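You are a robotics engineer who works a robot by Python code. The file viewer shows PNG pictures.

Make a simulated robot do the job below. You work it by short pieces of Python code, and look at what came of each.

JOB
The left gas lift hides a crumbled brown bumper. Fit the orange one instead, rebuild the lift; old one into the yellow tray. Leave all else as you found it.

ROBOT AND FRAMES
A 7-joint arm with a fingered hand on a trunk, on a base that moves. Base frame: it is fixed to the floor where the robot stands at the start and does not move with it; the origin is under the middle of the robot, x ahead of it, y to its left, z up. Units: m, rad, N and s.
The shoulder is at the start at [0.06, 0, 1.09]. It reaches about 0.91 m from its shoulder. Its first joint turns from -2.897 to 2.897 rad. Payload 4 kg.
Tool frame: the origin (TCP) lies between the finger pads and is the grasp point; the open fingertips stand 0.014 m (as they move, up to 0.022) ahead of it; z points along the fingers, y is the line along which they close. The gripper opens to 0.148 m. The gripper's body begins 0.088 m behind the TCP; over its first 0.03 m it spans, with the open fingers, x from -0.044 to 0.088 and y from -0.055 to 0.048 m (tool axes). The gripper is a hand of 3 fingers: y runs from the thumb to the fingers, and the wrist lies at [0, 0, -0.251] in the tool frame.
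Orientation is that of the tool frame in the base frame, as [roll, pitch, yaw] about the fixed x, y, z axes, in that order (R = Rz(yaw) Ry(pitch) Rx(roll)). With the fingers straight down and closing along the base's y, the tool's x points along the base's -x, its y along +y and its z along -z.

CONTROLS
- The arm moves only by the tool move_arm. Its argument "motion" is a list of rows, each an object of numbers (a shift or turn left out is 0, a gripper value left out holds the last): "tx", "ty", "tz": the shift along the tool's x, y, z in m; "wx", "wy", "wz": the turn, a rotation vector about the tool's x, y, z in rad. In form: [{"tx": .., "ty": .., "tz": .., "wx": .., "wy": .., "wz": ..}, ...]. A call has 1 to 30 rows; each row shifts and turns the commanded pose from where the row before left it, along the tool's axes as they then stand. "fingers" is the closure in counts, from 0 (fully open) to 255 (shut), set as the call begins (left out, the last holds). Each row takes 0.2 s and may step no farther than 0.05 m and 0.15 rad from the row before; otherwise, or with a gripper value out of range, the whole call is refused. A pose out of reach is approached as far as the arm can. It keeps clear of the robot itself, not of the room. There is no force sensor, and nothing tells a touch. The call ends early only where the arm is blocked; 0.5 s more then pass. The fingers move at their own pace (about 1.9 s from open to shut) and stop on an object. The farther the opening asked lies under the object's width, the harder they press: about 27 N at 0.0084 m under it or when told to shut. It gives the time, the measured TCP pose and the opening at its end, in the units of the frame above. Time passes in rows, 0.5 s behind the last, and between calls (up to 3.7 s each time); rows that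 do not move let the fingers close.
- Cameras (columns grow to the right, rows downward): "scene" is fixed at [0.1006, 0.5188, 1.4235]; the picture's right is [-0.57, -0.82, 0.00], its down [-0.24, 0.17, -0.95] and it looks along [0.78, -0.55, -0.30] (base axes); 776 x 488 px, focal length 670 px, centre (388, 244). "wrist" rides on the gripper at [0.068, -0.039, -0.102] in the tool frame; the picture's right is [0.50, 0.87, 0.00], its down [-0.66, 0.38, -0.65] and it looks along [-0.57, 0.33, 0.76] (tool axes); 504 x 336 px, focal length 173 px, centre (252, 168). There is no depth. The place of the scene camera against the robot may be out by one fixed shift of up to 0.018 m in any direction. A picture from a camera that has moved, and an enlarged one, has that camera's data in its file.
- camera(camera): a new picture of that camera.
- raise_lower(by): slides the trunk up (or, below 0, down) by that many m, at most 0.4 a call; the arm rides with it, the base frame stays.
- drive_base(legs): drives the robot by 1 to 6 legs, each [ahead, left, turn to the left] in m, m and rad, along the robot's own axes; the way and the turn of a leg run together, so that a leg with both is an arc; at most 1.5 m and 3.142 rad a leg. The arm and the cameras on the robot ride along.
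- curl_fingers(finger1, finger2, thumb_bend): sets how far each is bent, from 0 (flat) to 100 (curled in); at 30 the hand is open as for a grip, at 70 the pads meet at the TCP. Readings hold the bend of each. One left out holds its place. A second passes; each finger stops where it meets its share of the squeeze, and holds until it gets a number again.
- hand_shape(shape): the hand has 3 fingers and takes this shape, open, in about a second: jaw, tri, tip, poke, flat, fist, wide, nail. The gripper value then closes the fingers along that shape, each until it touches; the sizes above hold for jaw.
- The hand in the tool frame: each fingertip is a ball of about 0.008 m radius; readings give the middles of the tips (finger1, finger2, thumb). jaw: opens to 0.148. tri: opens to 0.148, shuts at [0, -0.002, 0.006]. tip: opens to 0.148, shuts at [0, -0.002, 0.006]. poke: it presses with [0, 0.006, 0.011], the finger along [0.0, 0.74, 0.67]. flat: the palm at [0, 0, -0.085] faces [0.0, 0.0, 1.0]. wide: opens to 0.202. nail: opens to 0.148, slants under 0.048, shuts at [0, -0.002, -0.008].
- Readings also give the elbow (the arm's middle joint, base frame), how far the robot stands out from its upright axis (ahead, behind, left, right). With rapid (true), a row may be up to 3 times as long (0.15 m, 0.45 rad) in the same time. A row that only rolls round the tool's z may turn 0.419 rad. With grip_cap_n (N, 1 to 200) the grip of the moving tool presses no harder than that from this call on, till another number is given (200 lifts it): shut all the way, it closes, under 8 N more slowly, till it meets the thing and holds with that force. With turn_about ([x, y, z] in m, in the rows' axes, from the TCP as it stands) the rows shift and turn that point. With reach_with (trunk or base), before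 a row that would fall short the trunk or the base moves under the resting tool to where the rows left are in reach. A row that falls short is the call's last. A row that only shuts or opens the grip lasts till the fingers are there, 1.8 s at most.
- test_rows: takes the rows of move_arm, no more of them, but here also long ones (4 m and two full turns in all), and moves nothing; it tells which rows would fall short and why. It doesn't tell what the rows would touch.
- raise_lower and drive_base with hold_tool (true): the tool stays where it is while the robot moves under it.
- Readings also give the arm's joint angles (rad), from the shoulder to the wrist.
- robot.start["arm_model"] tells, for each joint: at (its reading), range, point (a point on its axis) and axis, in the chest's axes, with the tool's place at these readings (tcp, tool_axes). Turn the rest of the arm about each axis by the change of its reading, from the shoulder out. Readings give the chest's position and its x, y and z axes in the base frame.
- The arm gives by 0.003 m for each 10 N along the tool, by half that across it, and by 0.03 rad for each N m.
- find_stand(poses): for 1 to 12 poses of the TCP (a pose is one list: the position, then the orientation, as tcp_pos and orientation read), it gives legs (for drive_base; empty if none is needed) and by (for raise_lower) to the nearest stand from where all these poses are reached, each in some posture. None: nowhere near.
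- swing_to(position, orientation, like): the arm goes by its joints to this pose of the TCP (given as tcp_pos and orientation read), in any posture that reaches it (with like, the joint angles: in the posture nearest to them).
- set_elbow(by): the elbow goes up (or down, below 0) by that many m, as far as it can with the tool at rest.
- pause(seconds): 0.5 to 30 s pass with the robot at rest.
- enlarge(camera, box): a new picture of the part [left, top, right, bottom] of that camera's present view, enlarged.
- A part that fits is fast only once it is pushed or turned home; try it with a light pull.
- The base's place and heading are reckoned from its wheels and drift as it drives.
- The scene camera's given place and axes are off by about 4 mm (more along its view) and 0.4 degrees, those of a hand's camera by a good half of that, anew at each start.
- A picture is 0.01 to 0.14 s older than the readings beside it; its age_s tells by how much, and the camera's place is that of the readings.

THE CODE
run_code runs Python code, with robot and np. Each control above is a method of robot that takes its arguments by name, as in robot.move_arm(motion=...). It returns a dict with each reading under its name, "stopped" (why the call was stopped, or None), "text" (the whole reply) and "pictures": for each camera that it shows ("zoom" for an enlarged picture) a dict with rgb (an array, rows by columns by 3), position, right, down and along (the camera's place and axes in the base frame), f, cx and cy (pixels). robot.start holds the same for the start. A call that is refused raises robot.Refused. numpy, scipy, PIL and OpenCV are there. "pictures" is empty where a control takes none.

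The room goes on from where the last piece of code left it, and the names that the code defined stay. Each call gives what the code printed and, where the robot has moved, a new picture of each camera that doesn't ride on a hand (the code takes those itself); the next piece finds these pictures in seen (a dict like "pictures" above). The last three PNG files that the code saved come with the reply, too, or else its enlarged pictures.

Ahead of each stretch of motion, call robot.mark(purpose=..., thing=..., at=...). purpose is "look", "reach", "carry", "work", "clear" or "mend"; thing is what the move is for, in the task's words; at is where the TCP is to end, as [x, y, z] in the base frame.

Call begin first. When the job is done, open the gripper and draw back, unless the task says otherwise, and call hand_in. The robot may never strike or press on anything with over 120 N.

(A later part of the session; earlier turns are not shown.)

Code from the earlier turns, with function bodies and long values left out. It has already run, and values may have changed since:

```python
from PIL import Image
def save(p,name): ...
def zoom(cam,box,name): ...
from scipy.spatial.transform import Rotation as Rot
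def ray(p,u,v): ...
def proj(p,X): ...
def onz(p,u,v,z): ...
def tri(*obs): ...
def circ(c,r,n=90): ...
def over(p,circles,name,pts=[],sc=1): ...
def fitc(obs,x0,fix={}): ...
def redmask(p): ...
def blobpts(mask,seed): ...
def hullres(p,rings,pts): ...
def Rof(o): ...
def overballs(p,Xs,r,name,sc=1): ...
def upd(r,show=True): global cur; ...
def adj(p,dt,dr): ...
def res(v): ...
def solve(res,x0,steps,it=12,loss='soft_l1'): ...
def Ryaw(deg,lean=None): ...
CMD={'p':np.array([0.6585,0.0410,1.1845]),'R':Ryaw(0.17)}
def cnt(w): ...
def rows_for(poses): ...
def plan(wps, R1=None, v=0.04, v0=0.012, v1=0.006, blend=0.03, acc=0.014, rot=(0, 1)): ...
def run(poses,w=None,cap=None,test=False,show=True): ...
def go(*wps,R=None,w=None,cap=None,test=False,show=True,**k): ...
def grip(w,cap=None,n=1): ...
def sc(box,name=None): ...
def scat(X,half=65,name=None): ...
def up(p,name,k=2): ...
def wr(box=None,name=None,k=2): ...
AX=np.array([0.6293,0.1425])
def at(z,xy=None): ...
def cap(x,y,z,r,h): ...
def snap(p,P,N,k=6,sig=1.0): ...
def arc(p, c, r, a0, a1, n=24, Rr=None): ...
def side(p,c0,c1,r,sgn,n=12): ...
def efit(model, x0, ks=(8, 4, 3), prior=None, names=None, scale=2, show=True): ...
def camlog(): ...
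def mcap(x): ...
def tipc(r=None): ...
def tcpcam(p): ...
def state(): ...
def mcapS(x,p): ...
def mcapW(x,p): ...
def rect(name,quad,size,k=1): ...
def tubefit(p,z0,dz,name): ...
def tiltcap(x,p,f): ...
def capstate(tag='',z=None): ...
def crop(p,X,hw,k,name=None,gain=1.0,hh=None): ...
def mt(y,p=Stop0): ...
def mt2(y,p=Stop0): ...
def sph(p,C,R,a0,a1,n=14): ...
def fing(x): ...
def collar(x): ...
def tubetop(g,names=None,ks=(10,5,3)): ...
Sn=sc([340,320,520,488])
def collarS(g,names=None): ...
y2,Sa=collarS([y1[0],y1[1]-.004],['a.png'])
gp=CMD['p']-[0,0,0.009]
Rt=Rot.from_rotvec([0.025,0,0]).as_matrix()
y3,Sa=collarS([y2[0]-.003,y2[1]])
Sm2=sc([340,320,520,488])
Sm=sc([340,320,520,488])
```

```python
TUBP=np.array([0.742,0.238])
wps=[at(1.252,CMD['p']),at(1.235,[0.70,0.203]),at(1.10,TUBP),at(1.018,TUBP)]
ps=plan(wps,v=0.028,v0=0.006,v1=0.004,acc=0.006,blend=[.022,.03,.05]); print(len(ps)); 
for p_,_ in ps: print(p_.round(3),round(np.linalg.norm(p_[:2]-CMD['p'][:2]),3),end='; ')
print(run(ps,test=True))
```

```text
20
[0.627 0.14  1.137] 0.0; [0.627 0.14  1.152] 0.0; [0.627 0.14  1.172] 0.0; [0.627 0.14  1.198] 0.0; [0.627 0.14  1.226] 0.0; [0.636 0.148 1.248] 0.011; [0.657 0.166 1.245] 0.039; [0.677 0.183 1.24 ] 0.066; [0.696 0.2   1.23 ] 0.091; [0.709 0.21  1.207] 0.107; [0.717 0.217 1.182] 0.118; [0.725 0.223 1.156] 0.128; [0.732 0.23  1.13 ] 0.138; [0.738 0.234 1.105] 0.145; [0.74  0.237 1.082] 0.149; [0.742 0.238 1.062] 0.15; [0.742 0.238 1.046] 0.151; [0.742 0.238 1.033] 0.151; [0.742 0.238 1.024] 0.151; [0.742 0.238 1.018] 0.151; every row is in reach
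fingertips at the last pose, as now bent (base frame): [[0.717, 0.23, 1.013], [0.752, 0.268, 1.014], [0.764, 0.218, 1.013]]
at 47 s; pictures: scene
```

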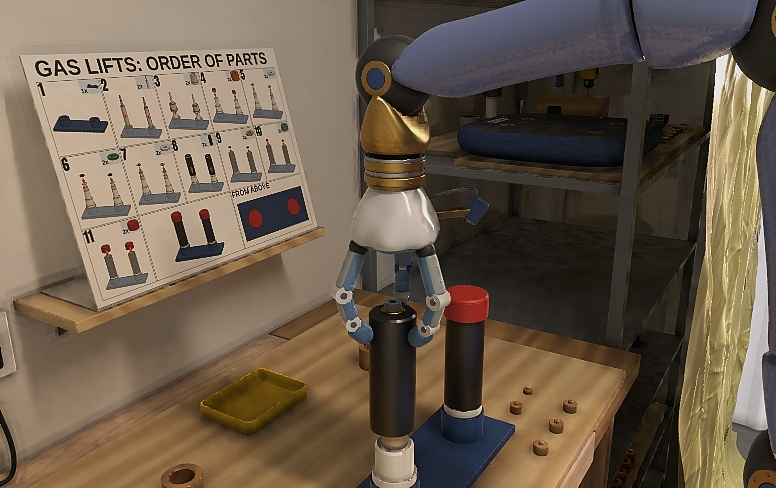

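```python
robot.mark(purpose='carry',thing='black tube with brass washer and collar on top',at=list(at(1.0115,TUBP)))
go(*wps,v=0.024,v0=0.006,v1=0.004,acc=0.006,blend=[.022,.03,.05])
state(); Wb=wr([198,150,306,222],'b.png'); Sb=scat(at(0.93,TUBP),110,'a.png'); Srod=scat(at(1.062),70,'c.png')
```

```text
stop None t 52.2 tcp [0.7446 0.2368 1.0169] ori [ 3.140e+00  3.000e-03 -2.357e+00] w 0.0446 
 tips [[0.0243, 0.0129, 0.0055], [-0.0266, 0.0144, 0.0046], [0.001, -0.0287, 0.0053]] bend [60.0, 58.0, 58.0] q [-0.023, 0.686, 0.714, 1.349, -0.449, 1.267, -1.599] base [0.2071, 0.0008, 0.004] chest z 1.0899
 meas-cmd mm [ 2.6 -1.2 -1.1] rot mrad [ 3.2 -1.  -0.8]
 tcp(cam) [0.7443 0.2377 1.017 ] -cmd [ 2.3 -0.3 -1. ] rot [ 2.9  0.  -0.2] | tip centre tool [-1.6  0.1  5.1] r 28.9 world [0.7454 0.2388 1.0119]
at 52 s; pictures: scene, b.png, a.png, c.png
```

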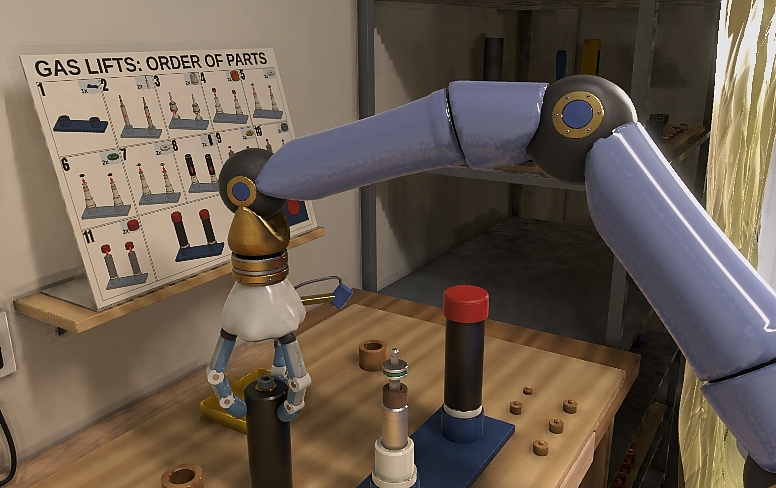

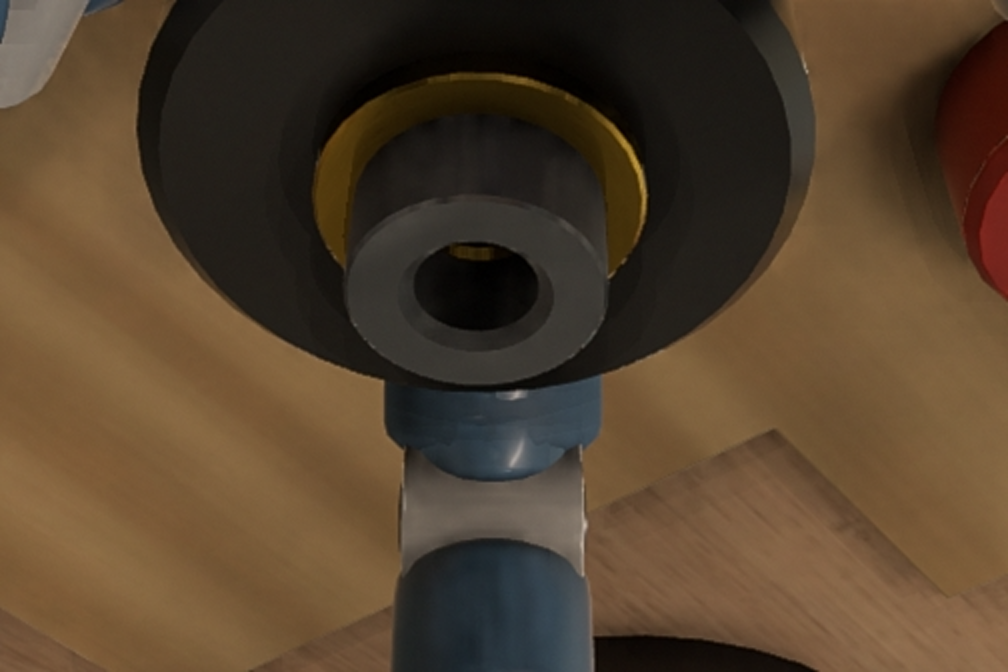

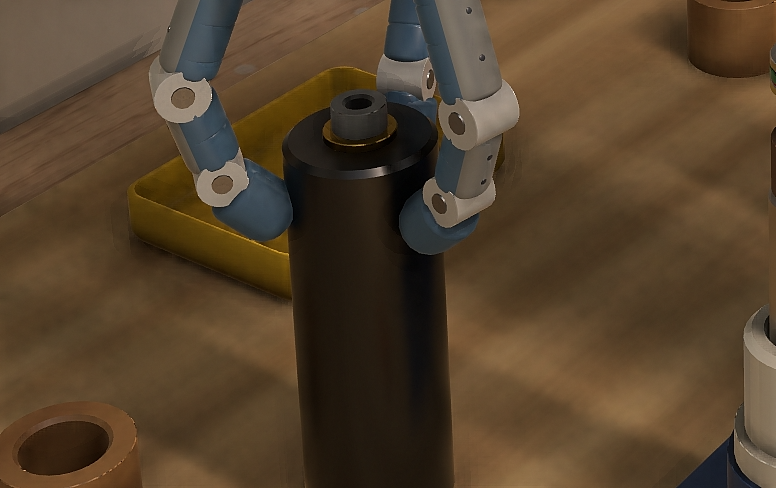

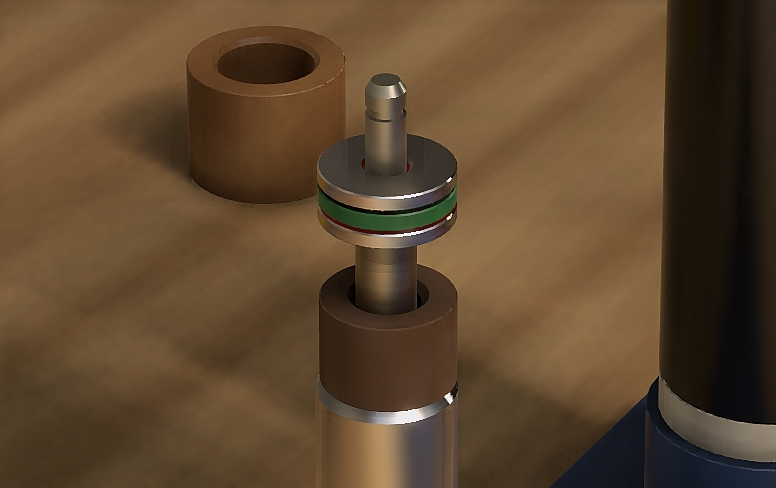

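```python
go(at(1.0115,TUBP),v=0.002,v0=0.002,v1=0.0015)
state(); Wp=wr([180,20,324,220],'b.png')
q=crop(Srod,at(1.066),125,3,'a.png',gain=1.4,hh=190)
FW=np.array([.8147,-.58])
for z in np.arange(1.02,1.1,.01): print(round(z,3),proj(q,at(z)).round(0),proj(q,at(z,AX-.0135*FW)).round(0))
print(q['f']/np.linalg.norm(at(1.07)-q['position'])/1000)
```

```text
stop None t 53.2 tcp [0.7438 0.2379 1.0119] ori [-3.142e+00  3.000e-03 -2.357e+00] w 0.0447 
 tips [[0.0227, 0.0139, 0.0046], [-0.0266, 0.0144, 0.0046], [0.001, -0.0287, 0.0053]] bend [60.0, 58.0, 58.0] q [-0.024, 0.689, 0.71, 1.36, -0.452, 1.251, -1.593] base [0.2071, 0.0008, 0.004] chest z 1.09
 meas-cmd mm [ 1.8 -0.1  0.4] rot mrad [ 2.4 -1.8 -0.8]
 tcp(cam) [0.7446 0.2371 1.0113] -cmd [ 2.6 -0.9 -0.2] rot [ 0.5 -2.  -0.4] | tip centre tool [-2.1 -0.3  4.8] r 28.6 world [0.7463 0.2384 1.0065]
1.02 [ 375. 1200.] [ 375. 1312.]
1.03 [ 375. 1065.] [ 375. 1176.]
1.04 [375. 930.] [ 375. 1038.]
1.05 [375. 793.] [375. 900.]
1.06 [375. 655.] [375. 760.]
1.07 [375. 516.] [375. 619.]
1.08 [375. 376.] [375. 476.]
1.09 [375. 235.] [375. 333.]
1.1 [375.  92.] [375. 188.]
15.267952142479242
at 53 s; pictures: scene, b.png, a.png
```

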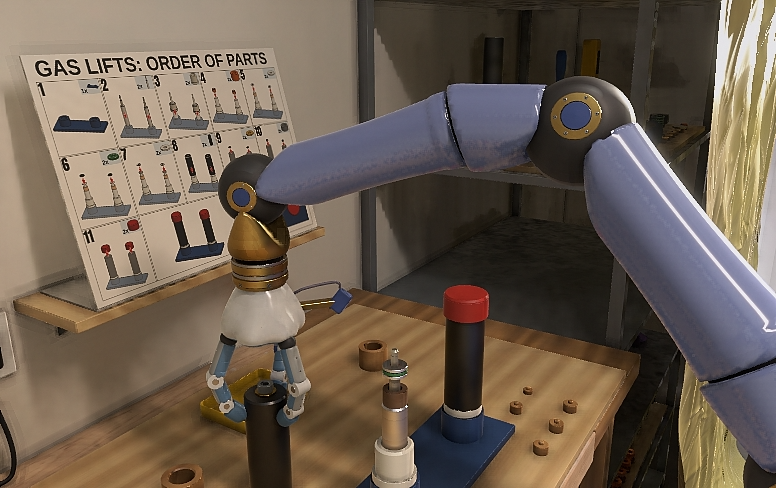

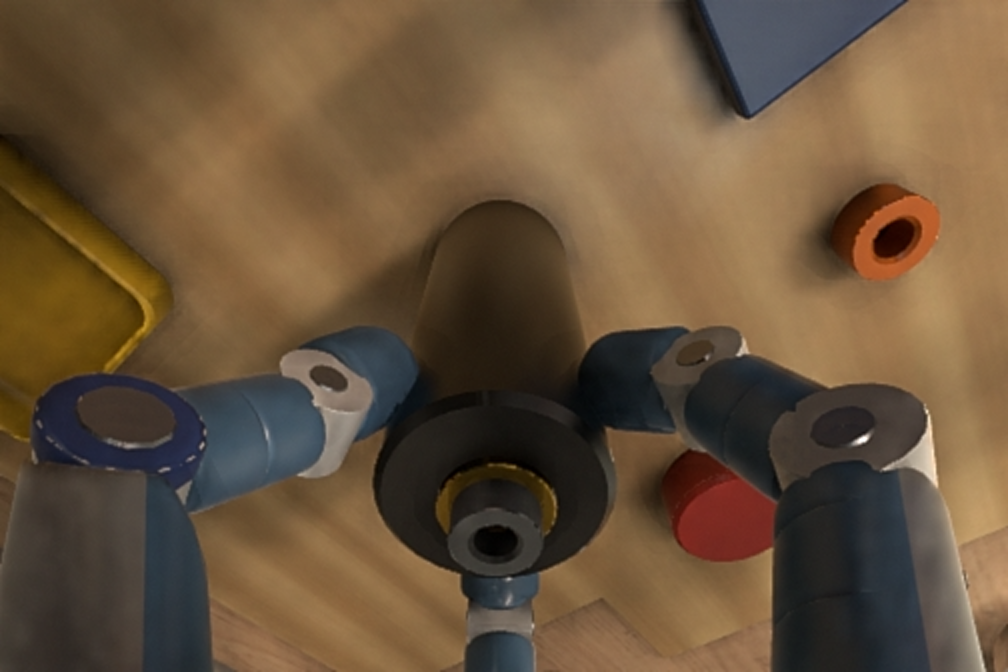

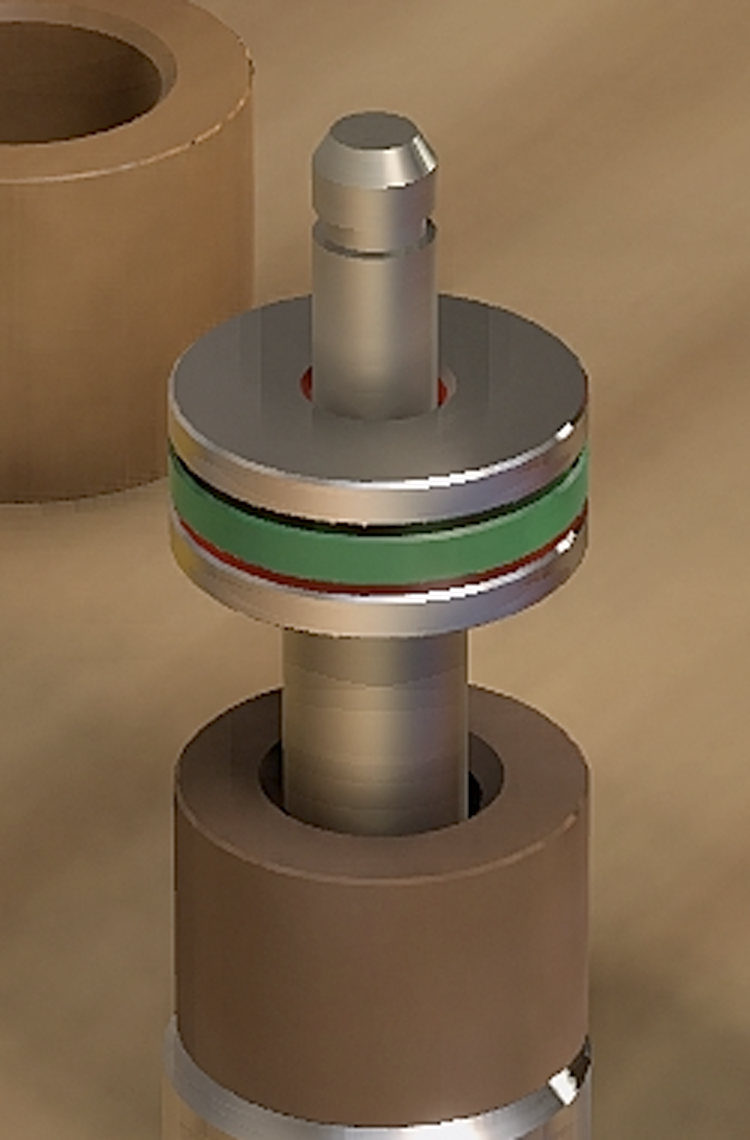

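```python
TUBCMD=CMD['p'].copy()
robot.mark(purpose='clear',thing='black tube',at=list(at(1.08,TUBP)))
grip(0.066)
state(); xtp,Wb=tubetop(np.array([.746,.237,1.0265]),['c.png']); TUBPARK=xtp.copy()
AXC=np.array([0.6283,0.1410])
robot.mark(purpose='reach',thing='washer, bearing and washer on the rod',at=list(at(1.100,AXC)))
go(at(1.09,TUBP),at(1.145,AXC+[.03,.025]),at(1.14,AXC),at(1.103,AXC),v0=0.008,v1=0.005,blend=[.025,.02,.015])
grip(0.042)
state(); Sa=scat(at(1.085),65,'a.png'); Wb=wr([200,95,304,190],'b.png')
```

```text
stop None t 54.6 tcp [0.7439 0.238  1.0116] ori [ 3.140e+00  3.000e-03 -2.357e+00] w 0.0664 
 tips [[0.0356, 0.0205, 0.0059], [-0.0354, 0.0209, 0.006], [-0.0004, -0.041, 0.0062]] bend [53.0, 52.0, 52.0] q [-0.024, 0.691, 0.71, 1.358, -0.452, 1.251, -1.595] base [0.2071, 0.0008, 0.004] chest z 1.0899
 meas-cmd mm [1.9 0.  0.1] rot mrad [ 3.2 -1.  -0.8]
 tcp(cam) [0.7447 0.2372 1.0109] -cmd [ 2.7 -0.8 -0.6] rot [ 1.1 -1.6 -0.4] | tip centre tool [-0.   0.1  6. ] r 41.1 world [0.7447 0.2373 1.0049]
 fit [0.74589 0.23798 1.02575] med res px 0.06 p80 0.26
  tube top in tool [ -1.4  -0.3 -14.8]
stop None t 57.0 tcp [0.6301 0.1415 1.1015] ori [ 3.140e+00  3.000e-03 -2.357e+00] w 0.0664 
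 tips [[0.0356, 0.0205, 0.0059], [-0.0354, 0.0209, 0.006], [-0.0004, -0.041, 0.0062]] bend [52.0, 52.0, 52.0] q [0.358, 0.136, 0.798, 1.792, -0.101, 1.251, -1.887] base [0.2071, 0.0009, 0.004] chest z 1.0899
 meas-cmd mm [ 1.8  0.5 -1.5] rot mrad [ 3.2 -1.  -0.8]
stop None t 58.5 tcp [0.63   0.1414 1.1017] ori [ 3.140e+00  3.000e-03 -2.357e+00] w 0.0419 
 tips [[0.0239, 0.0139, 0.0042], [-0.0236, 0.0141, 0.0057], [-0.0002, -0.0276, 0.0054]] bend [60.0, 59.0, 58.0] q [0.358, 0.136, 0.799, 1.792, -0.101, 1.253, -1.888] base [0.2071, 0.0008, 0.004] chest z 1.0899
 meas-cmd mm [ 1.7  0.4 -1.3] rot mrad [ 3.2 -1.  -0.8]
 tcp(cam) [0.6301 0.1408 1.1037] -cmd [ 1.8 -0.2  0.7] rot [ 2.9 -0.6 -1. ] | tip centre tool [ 0.1 -0.   5.1] r 27.6 world [0.63   0.1407 1.0986]
at 59 s; pictures: scene, c.png, a.png, b.png
```

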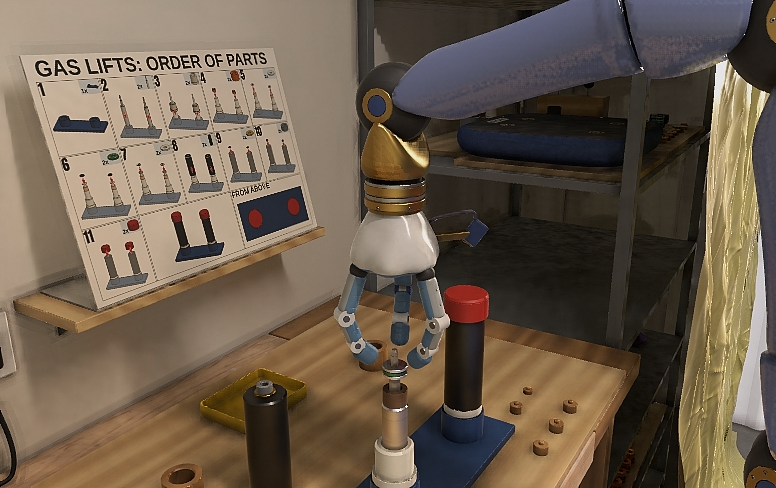

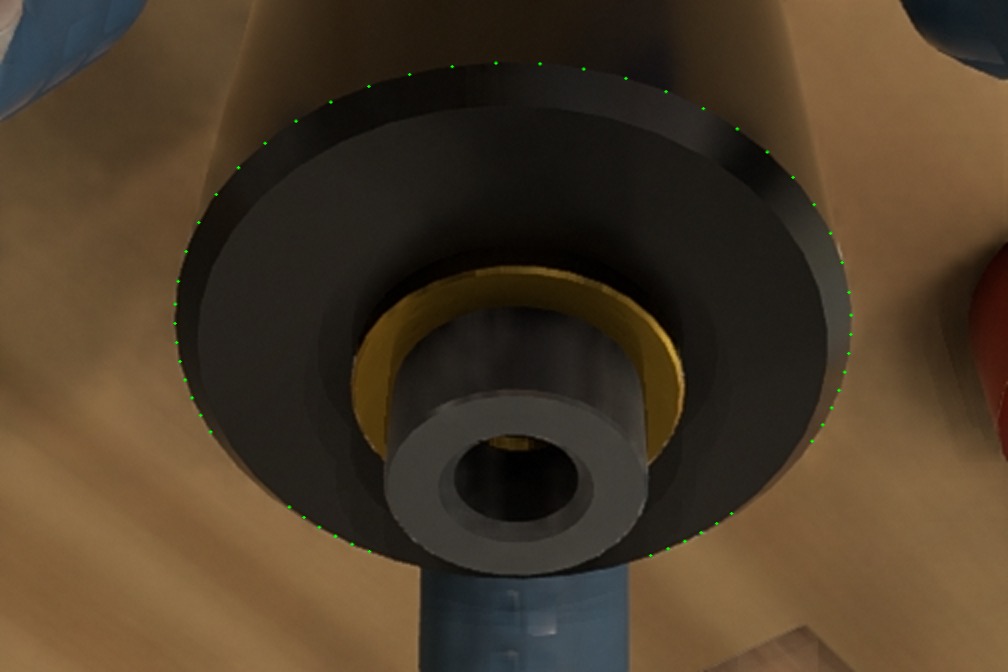

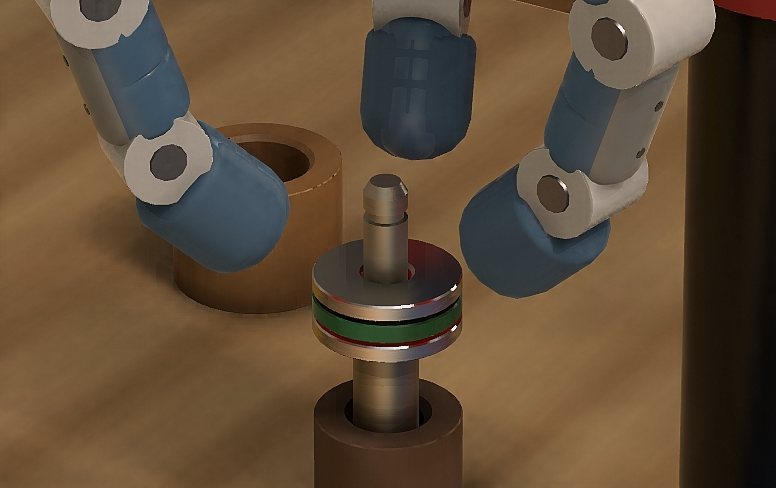

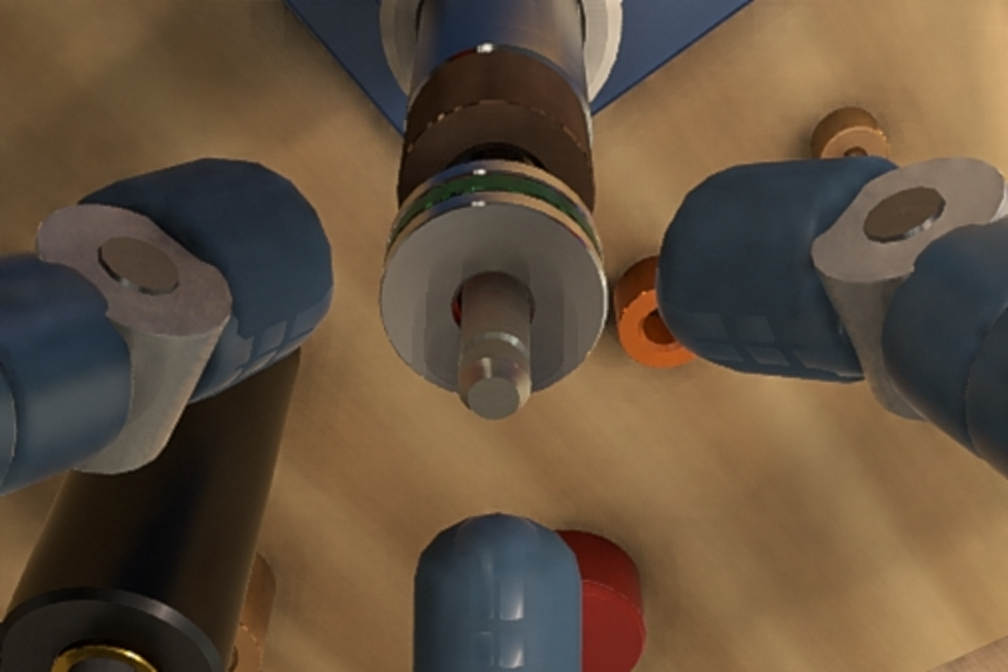

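```python
def shift(p,d):
    q=dict(p); q['position']=p['position']+d; return q
pw=wr(); t,R=tcpcam(pw); R=CMD['R']
U=[np.array([np.cos(a),np.sin(a),0]) for a in np.radians([30,150,-90])]
snap(Wb,np.array([[5.,5]]),np.array([[1.,0]])); snap(Sa,np.array([[5.,5]]),np.array([[1.,0]]))
def m(x):
    c=x[:3]; F=x[3:6]; rho,Rr=x[6:8]; W=shift(Wb,x[8:11]); C=[F+R@(u*rho) for u in U]
    return [(W,sph(W,C[0],Rr,120,230)),(W,sph(W,C[2],Rr,-60,50)),(W,sph(W,C[1],Rr,215,325)),
            (Sa,sph(Sa,C[1],Rr,-30,100)),(Sa,sph(Sa,C[0],Rr,80,210)),(Sa,sph(Sa,C[2],Rr,30,150)),
            (W,arc(W,c-[0,0,.0003],.0137,75,150,12)),(W,arc(W,c-[0,0,.0003],.0137,-75,-150,12)),(W,arc(W,c+[0,0,.0178],.0026,100,260,8)),
            (Sa,arc(Sa,c,.0136,95,150,10)),(Sa,arc(Sa,c,.0136,-95,-150,10)),(Sa,arc(Sa,c-[0,0,.0108],.0136,-70,70))]
x=efit(m,[.630,.1412,1.0795,.630,.1408,1.095,.031,.0108,0,0,-.001],ks=(12,7,4),prior=[1]*8+[.0005]*3,names=['b.png','a.png'])
print('finger centre - stack top mm',((x[3:6]-x[:3])*1000).round(1))
```

```text
fit [ 6.36370e-01  1.37150e-01  1.07463e+00  6.36090e-01  1.37640e-01
  1.09218e+00  3.04900e-02  1.05700e-02  6.28000e-03 -2.50000e-04
 -8.28000e-03] med res px 0.47 p80 1.56
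finger centre - stack top mm [-0.3  0.5 17.6]
at 59 s; pictures: b.png, a.png
```

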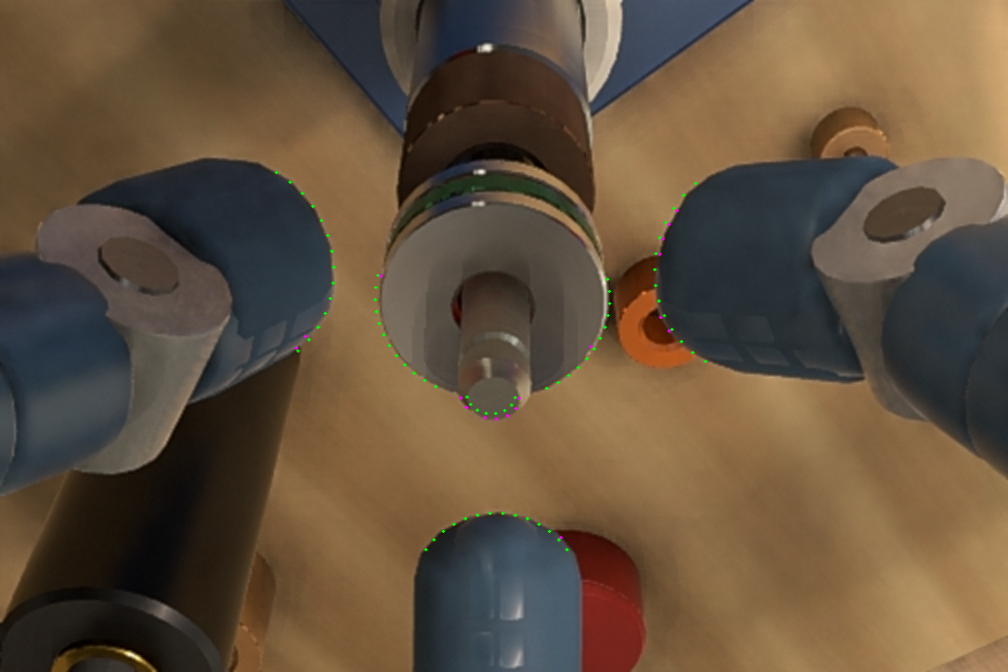

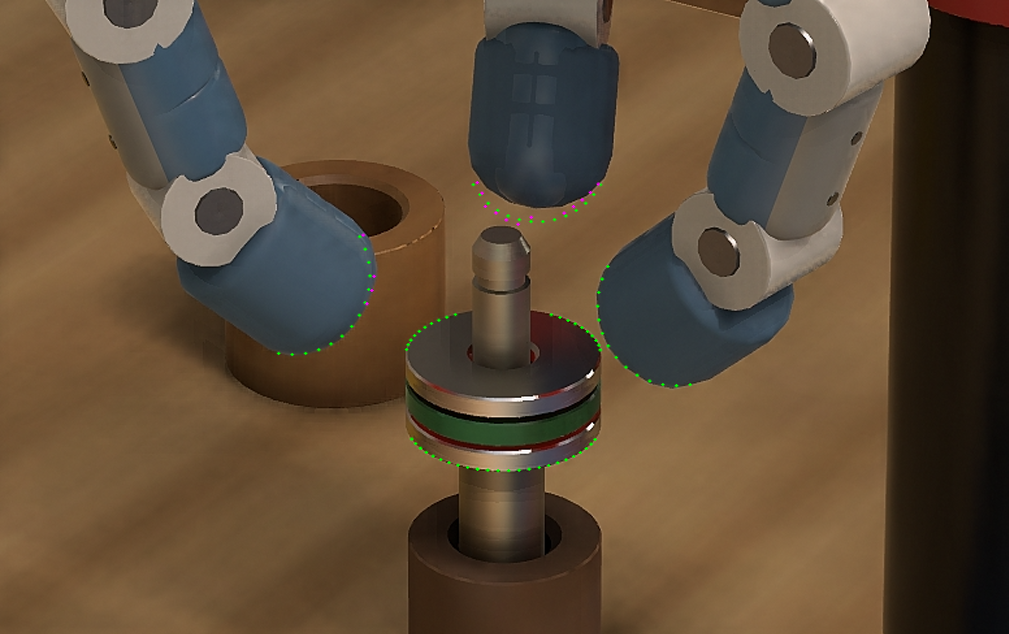

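```python
AXC=np.array([0.6285,0.1406])
robot.mark(purpose='reach',thing='washer, bearing and washer on the rod',at=list(at(1.0753,AXC)))
go(at(1.0753,AXC),w=0.033,v0=0.008,v1=0.003)
state(); Sa=scat(at(1.075),65); crop(Sa,at(1.073),200,3,'a.png',gain=1.3,hh=130); Wb=wr([200,105,304,190],'b.png')
```

```text
stop None t 59.6 tcp [0.6295 0.1411 1.0754] ori [ 3.140e+00  3.000e-03 -2.357e+00] w 0.0333 
 tips [[0.0198, 0.0105, 0.0053], [-0.0194, 0.0111, 0.0044], [0.0006, -0.0245, 0.0047]] bend [62.0, 62.0, 61.0] q [0.346, 0.166, 0.792, 1.852, -0.126, 1.175, -1.868] base [0.2071, 0.0008, 0.004] chest z 1.0899
 meas-cmd mm [1.  0.5 0.1] rot mrad [ 3.2 -1.  -0.8]
 tcp(cam) [0.6305 0.1407 1.0754] -cmd [2.  0.1 0.1] rot [ 3.6 -1.1 -0.5] | tip centre tool [ 0.  -1.4  4.8] r 23.1 world [0.6315 0.1397 1.0706]
at 60 s; pictures: scene, a.png, b.png
```

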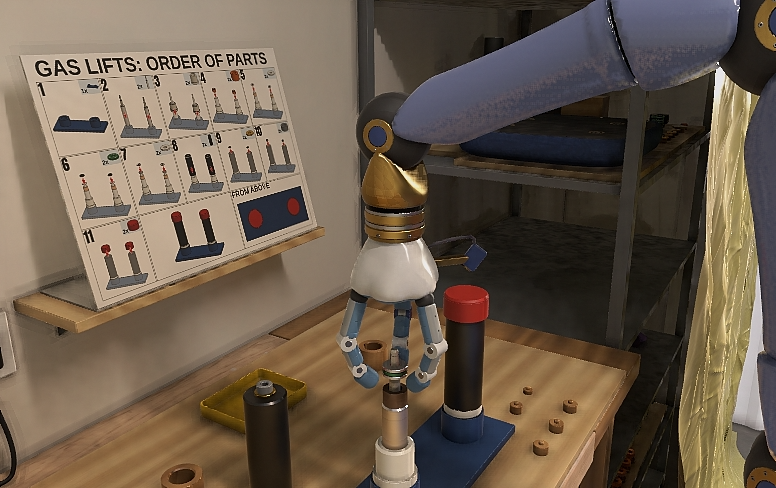

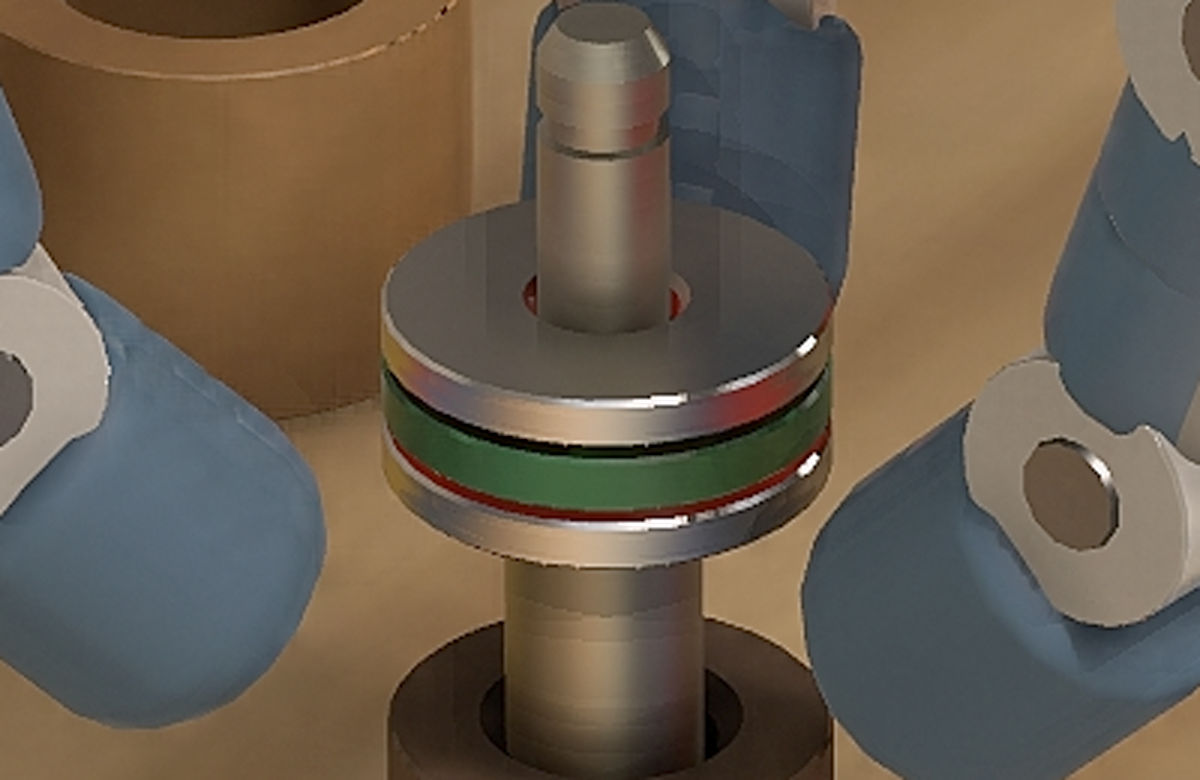

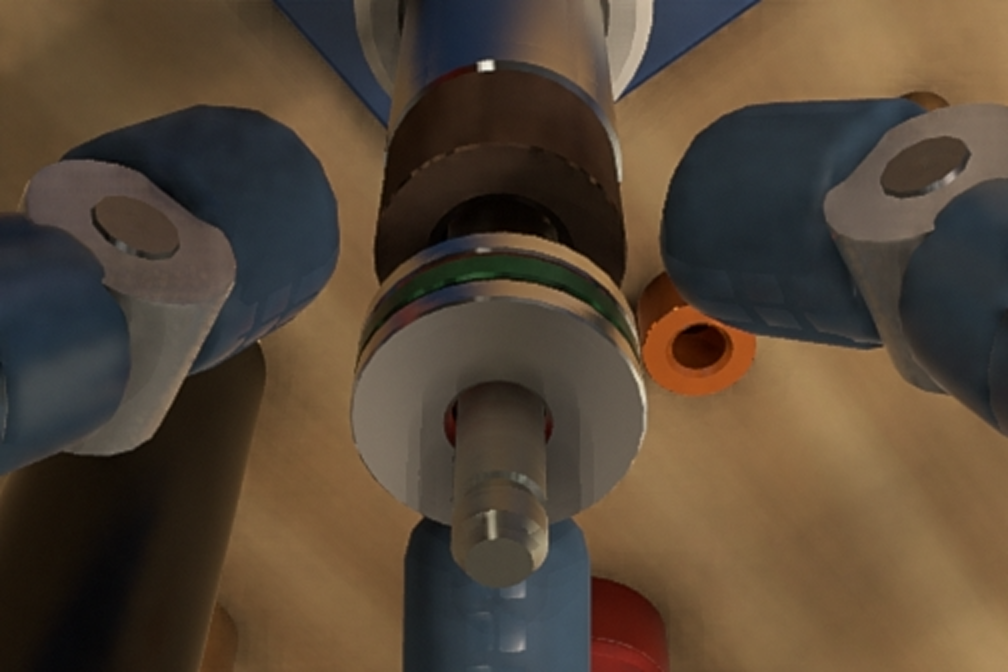

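```python
go(at(1.0772,AXC),v0=0.002,v1=0.002)
grip(0,cap=5)
state(); Sa=scat(at(1.075),65); crop(Sa,at(1.073),200,3,'a.png',gain=1.3,hh=130); Wb=wr([200,105,304,190],'b.png')
```

```text
stop None t 60.4 tcp [0.6306 0.1403 1.077 ] ori [ 3.140e+00  3.000e-03 -2.357e+00] w 0.0342 
 tips [[0.0206, 0.0115, 0.0063], [-0.0207, 0.0117, 0.0063], [-0.0002, -0.0256, 0.0067]] bend [61.0, 61.0, 61.0] q [0.349, 0.159, 0.792, 1.85, -0.12, 1.178, -1.873] base [0.2071, 0.0008, 0.004] chest z 1.0899
 meas-cmd mm [ 2.1 -0.3 -0.2] rot mrad [ 3.2 -1.  -0.8]
stop None t 61.5 tcp [0.6308 0.1405 1.0766] ori [ 3.140e+00  3.000e-03 -2.357e+00] w 0.0233 
 tips [[0.0162, 0.0101, 0.0057], [-0.0146, 0.0088, 0.0058], [0.0001, -0.02, 0.0059]] bend [65.0, 65.0, 63.0] q [0.349, 0.161, 0.792, 1.85, -0.12, 1.178, -1.871] base [0.2071, 0.0008, 0.004] chest z 1.0899
 meas-cmd mm [ 2.3 -0.1 -0.6] rot mrad [ 3.2 -1.  -0.8]
 tcp(cam) [0.6289 0.14   1.0768] -cmd [ 0.4 -0.6 -0.4] rot [2.2 0.2 1.5] | tip centre tool [ 1.3 -1.3  5.8] r 18.8 world [0.6289 0.1382 1.071 ]
at 62 s; pictures: scene, a.png, b.png
```

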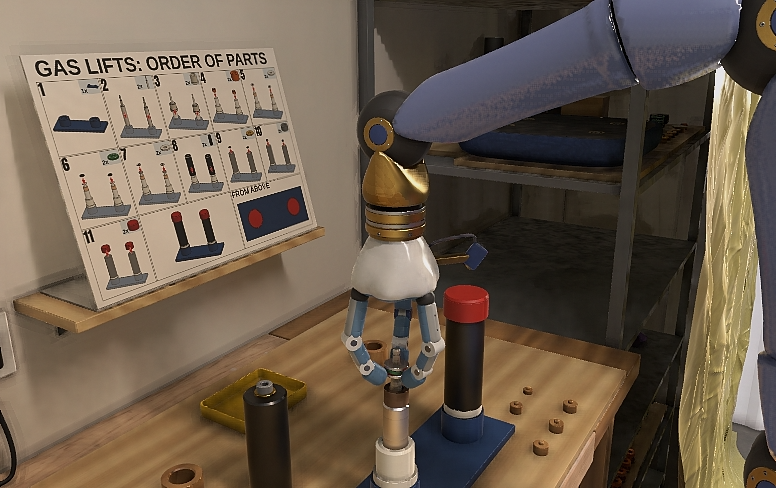

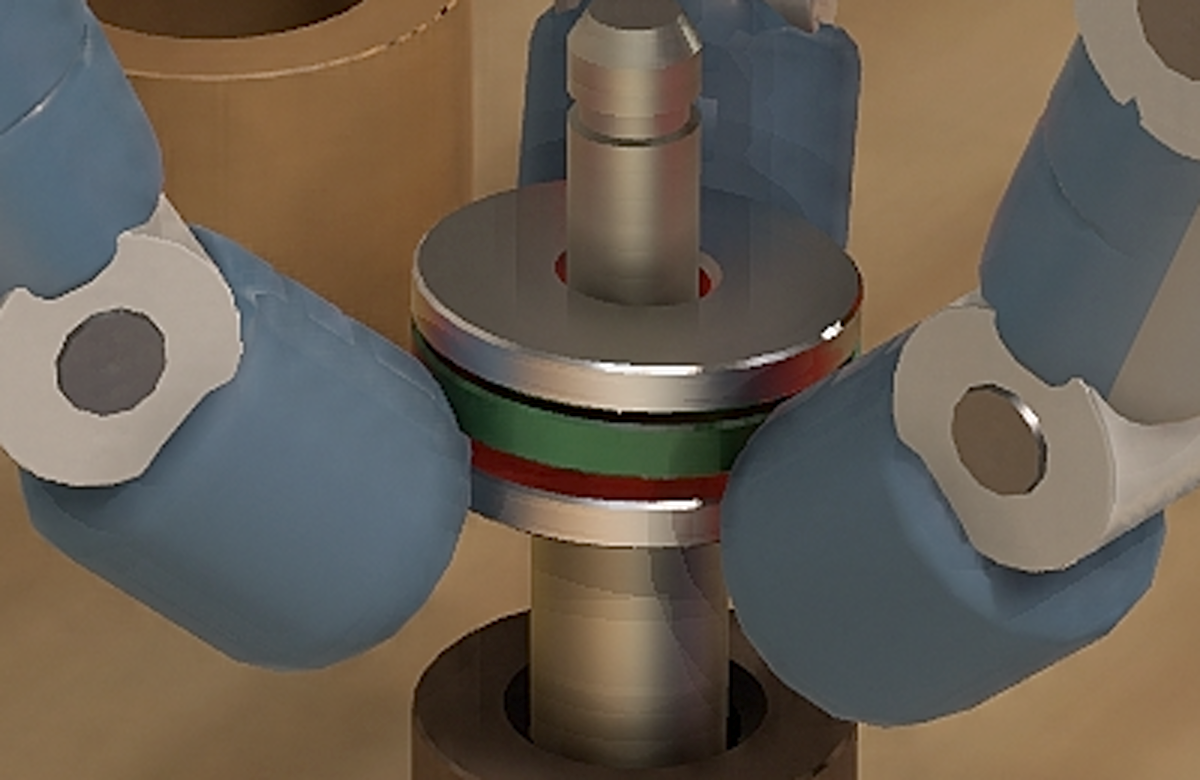

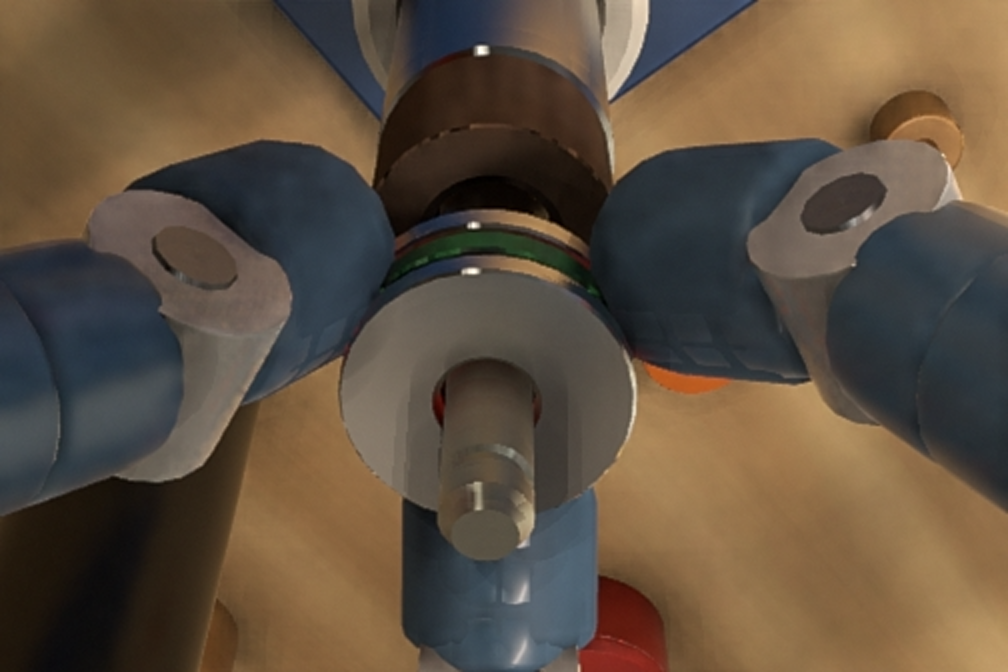

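```python
robot.mark(purpose='carry',thing='washer, bearing and washer',at=list(at(1.0855,AXC)))
go(at(1.0855,AXC),v=0.003,v0=0.003,v1=0.003)
state(); Sa=scat(at(1.08),65); crop(Sa,at(1.08),200,3,'a.png',gain=1.3,hh=130); Wb=wr([200,105,304,190],'b.png')
```

```text
stop None t 62.6 tcp [0.6299 0.1404 1.0857] ori [ 3.140e+00  3.000e-03 -2.357e+00] w 0.0203 
 tips [[0.0152, 0.009, 0.0057], [-0.0146, 0.0088, 0.0058], [-0.0002, -0.0192, 0.0064]] bend [64.0, 65.0, 64.0] q [0.353, 0.15, 0.792, 1.834, -0.112, 1.201, -1.88] base [0.2071, 0.0008, 0.004] chest z 1.0899
 meas-cmd mm [ 1.4 -0.2  0.2] rot mrad [ 3.2 -1.  -0.8]
 tcp(cam) [0.6295 0.1401 1.085 ] -cmd [ 1.  -0.5 -0.5] rot [ 2.5 -0.1  0. ] | tip centre tool [ 0.4 -1.2  6. ] r 18.0 world [0.6301 0.139  1.079 ]
at 63 s; pictures: scene, a.png, b.png
```

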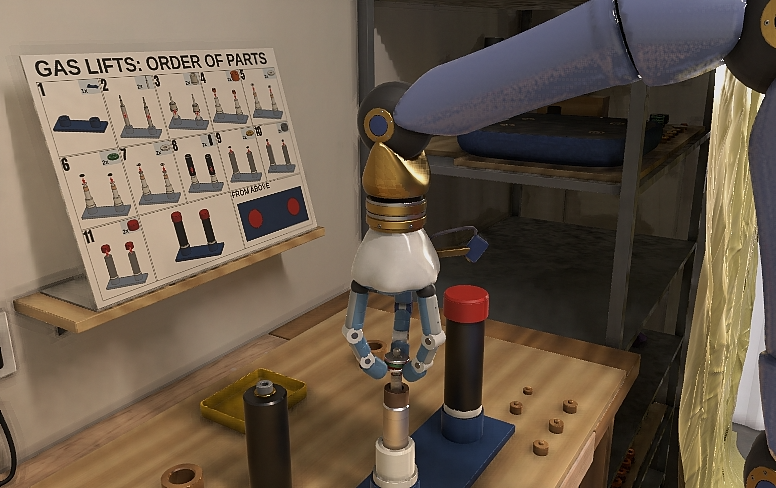

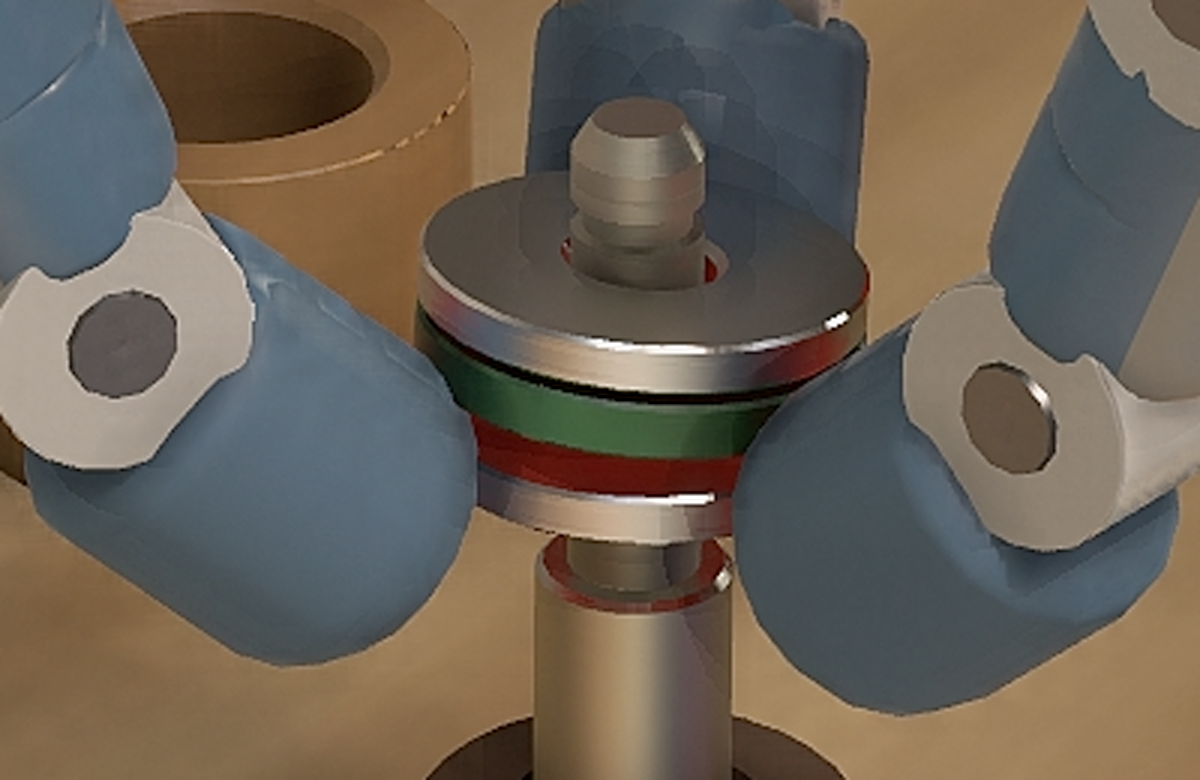

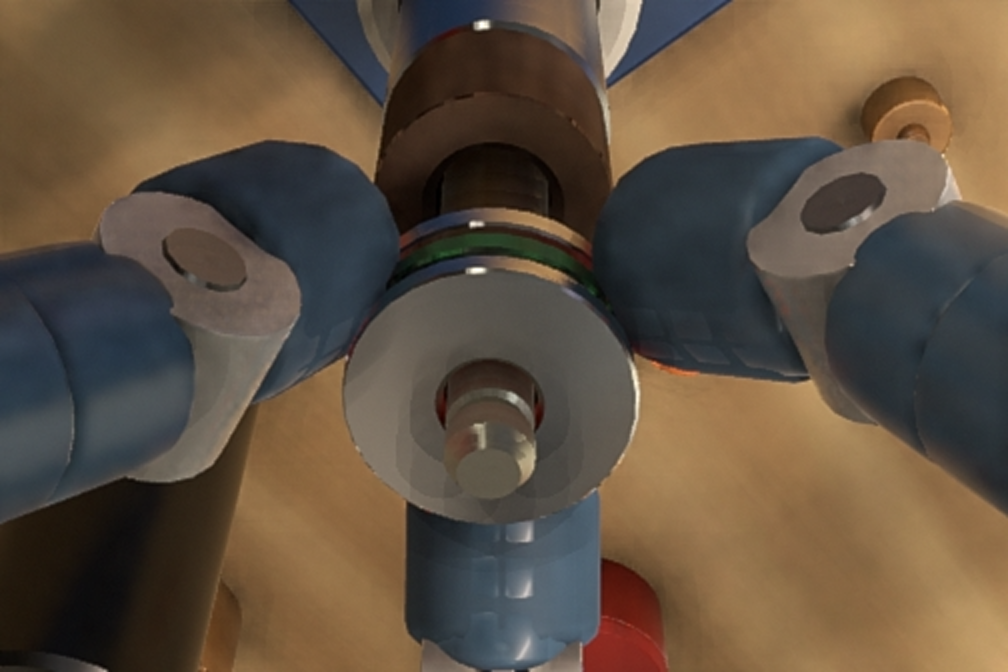

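```python
robot.mark(purpose='mend',thing='washer, bearing and washer',at=list(at(1.0752,AXC)))
go(at(1.0775,AXC),v=0.003,v0=0.003,v1=0.003)
go(at(1.0752,AXC),w=0.032,v=0.0008,v0=0.0008,v1=0.0008)
grip(0.0225,cap=5)
state(); Sa=scat(at(1.075),65); crop(Sa,at(1.073),200,3,'a.png',gain=1.3,hh=130); Wb=wr([200,105,304,190],'b.png')
```

```text
stop None t 63.7 tcp [0.6295 0.1398 1.0784] ori [ 3.140e+00  3.000e-03 -2.357e+00] w 0.0201 
 tips [[0.0152, 0.009, 0.0057], [-0.0146, 0.0088, 0.0058], [-0.0002, -0.0192, 0.0064]] bend [64.0, 65.0, 64.0] q [0.347, 0.159, 0.791, 1.85, -0.12, 1.178, -1.871] base [0.2071, 0.0008, 0.004] chest z 1.0899
 meas-cmd mm [ 1.  -0.8  0.9] rot mrad [ 3.2 -1.  -0.8]
stop None t 65.4 tcp [0.6317 0.1403 1.0737] ori [-3.142e+00  3.000e-03 -2.357e+00] w 0.0319 
 tips [[0.0205, 0.012, 0.0057], [-0.021, 0.0119, 0.0059], [-0.0001, -0.0244, 0.006]] bend [61.0, 61.0, 61.0] q [0.346, 0.166, 0.789, 1.855, -0.126, 1.169, -1.868] base [0.2071, 0.0008, 0.004] chest z 1.0899
 meas-cmd mm [ 3.2 -0.3 -1.5] rot mrad [ 2.4 -1.8 -0.8]
stop None t 66.3 tcp [0.6316 0.1403 1.0737] ori [ 3.140e+00  3.000e-03 -2.357e+00] w 0.0234 
 tips [[0.0176, 0.0101, 0.006], [-0.0172, 0.0099, 0.0057], [0.0001, -0.0213, 0.0056]] bend [63.0, 63.0, 64.0] q [0.346, 0.166, 0.789, 1.855, -0.126, 1.169, -1.868] base [0.2071, 0.0008, 0.004] chest z 1.0899
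 meas-cmd mm [ 3.1 -0.3 -1.5] rot mrad [ 3.2 -1.  -0.8]
 tcp(cam) [0.6304 0.1414 1.0742] -cmd [ 1.9  0.8 -1. ] rot [ 2.1 -0.1  1.2] | tip centre tool [ 0.3 -0.8  5.8] r 20.5 world [0.6308 0.1406 1.0684]
at 66 s; pictures: scene, a.png, b.png
```

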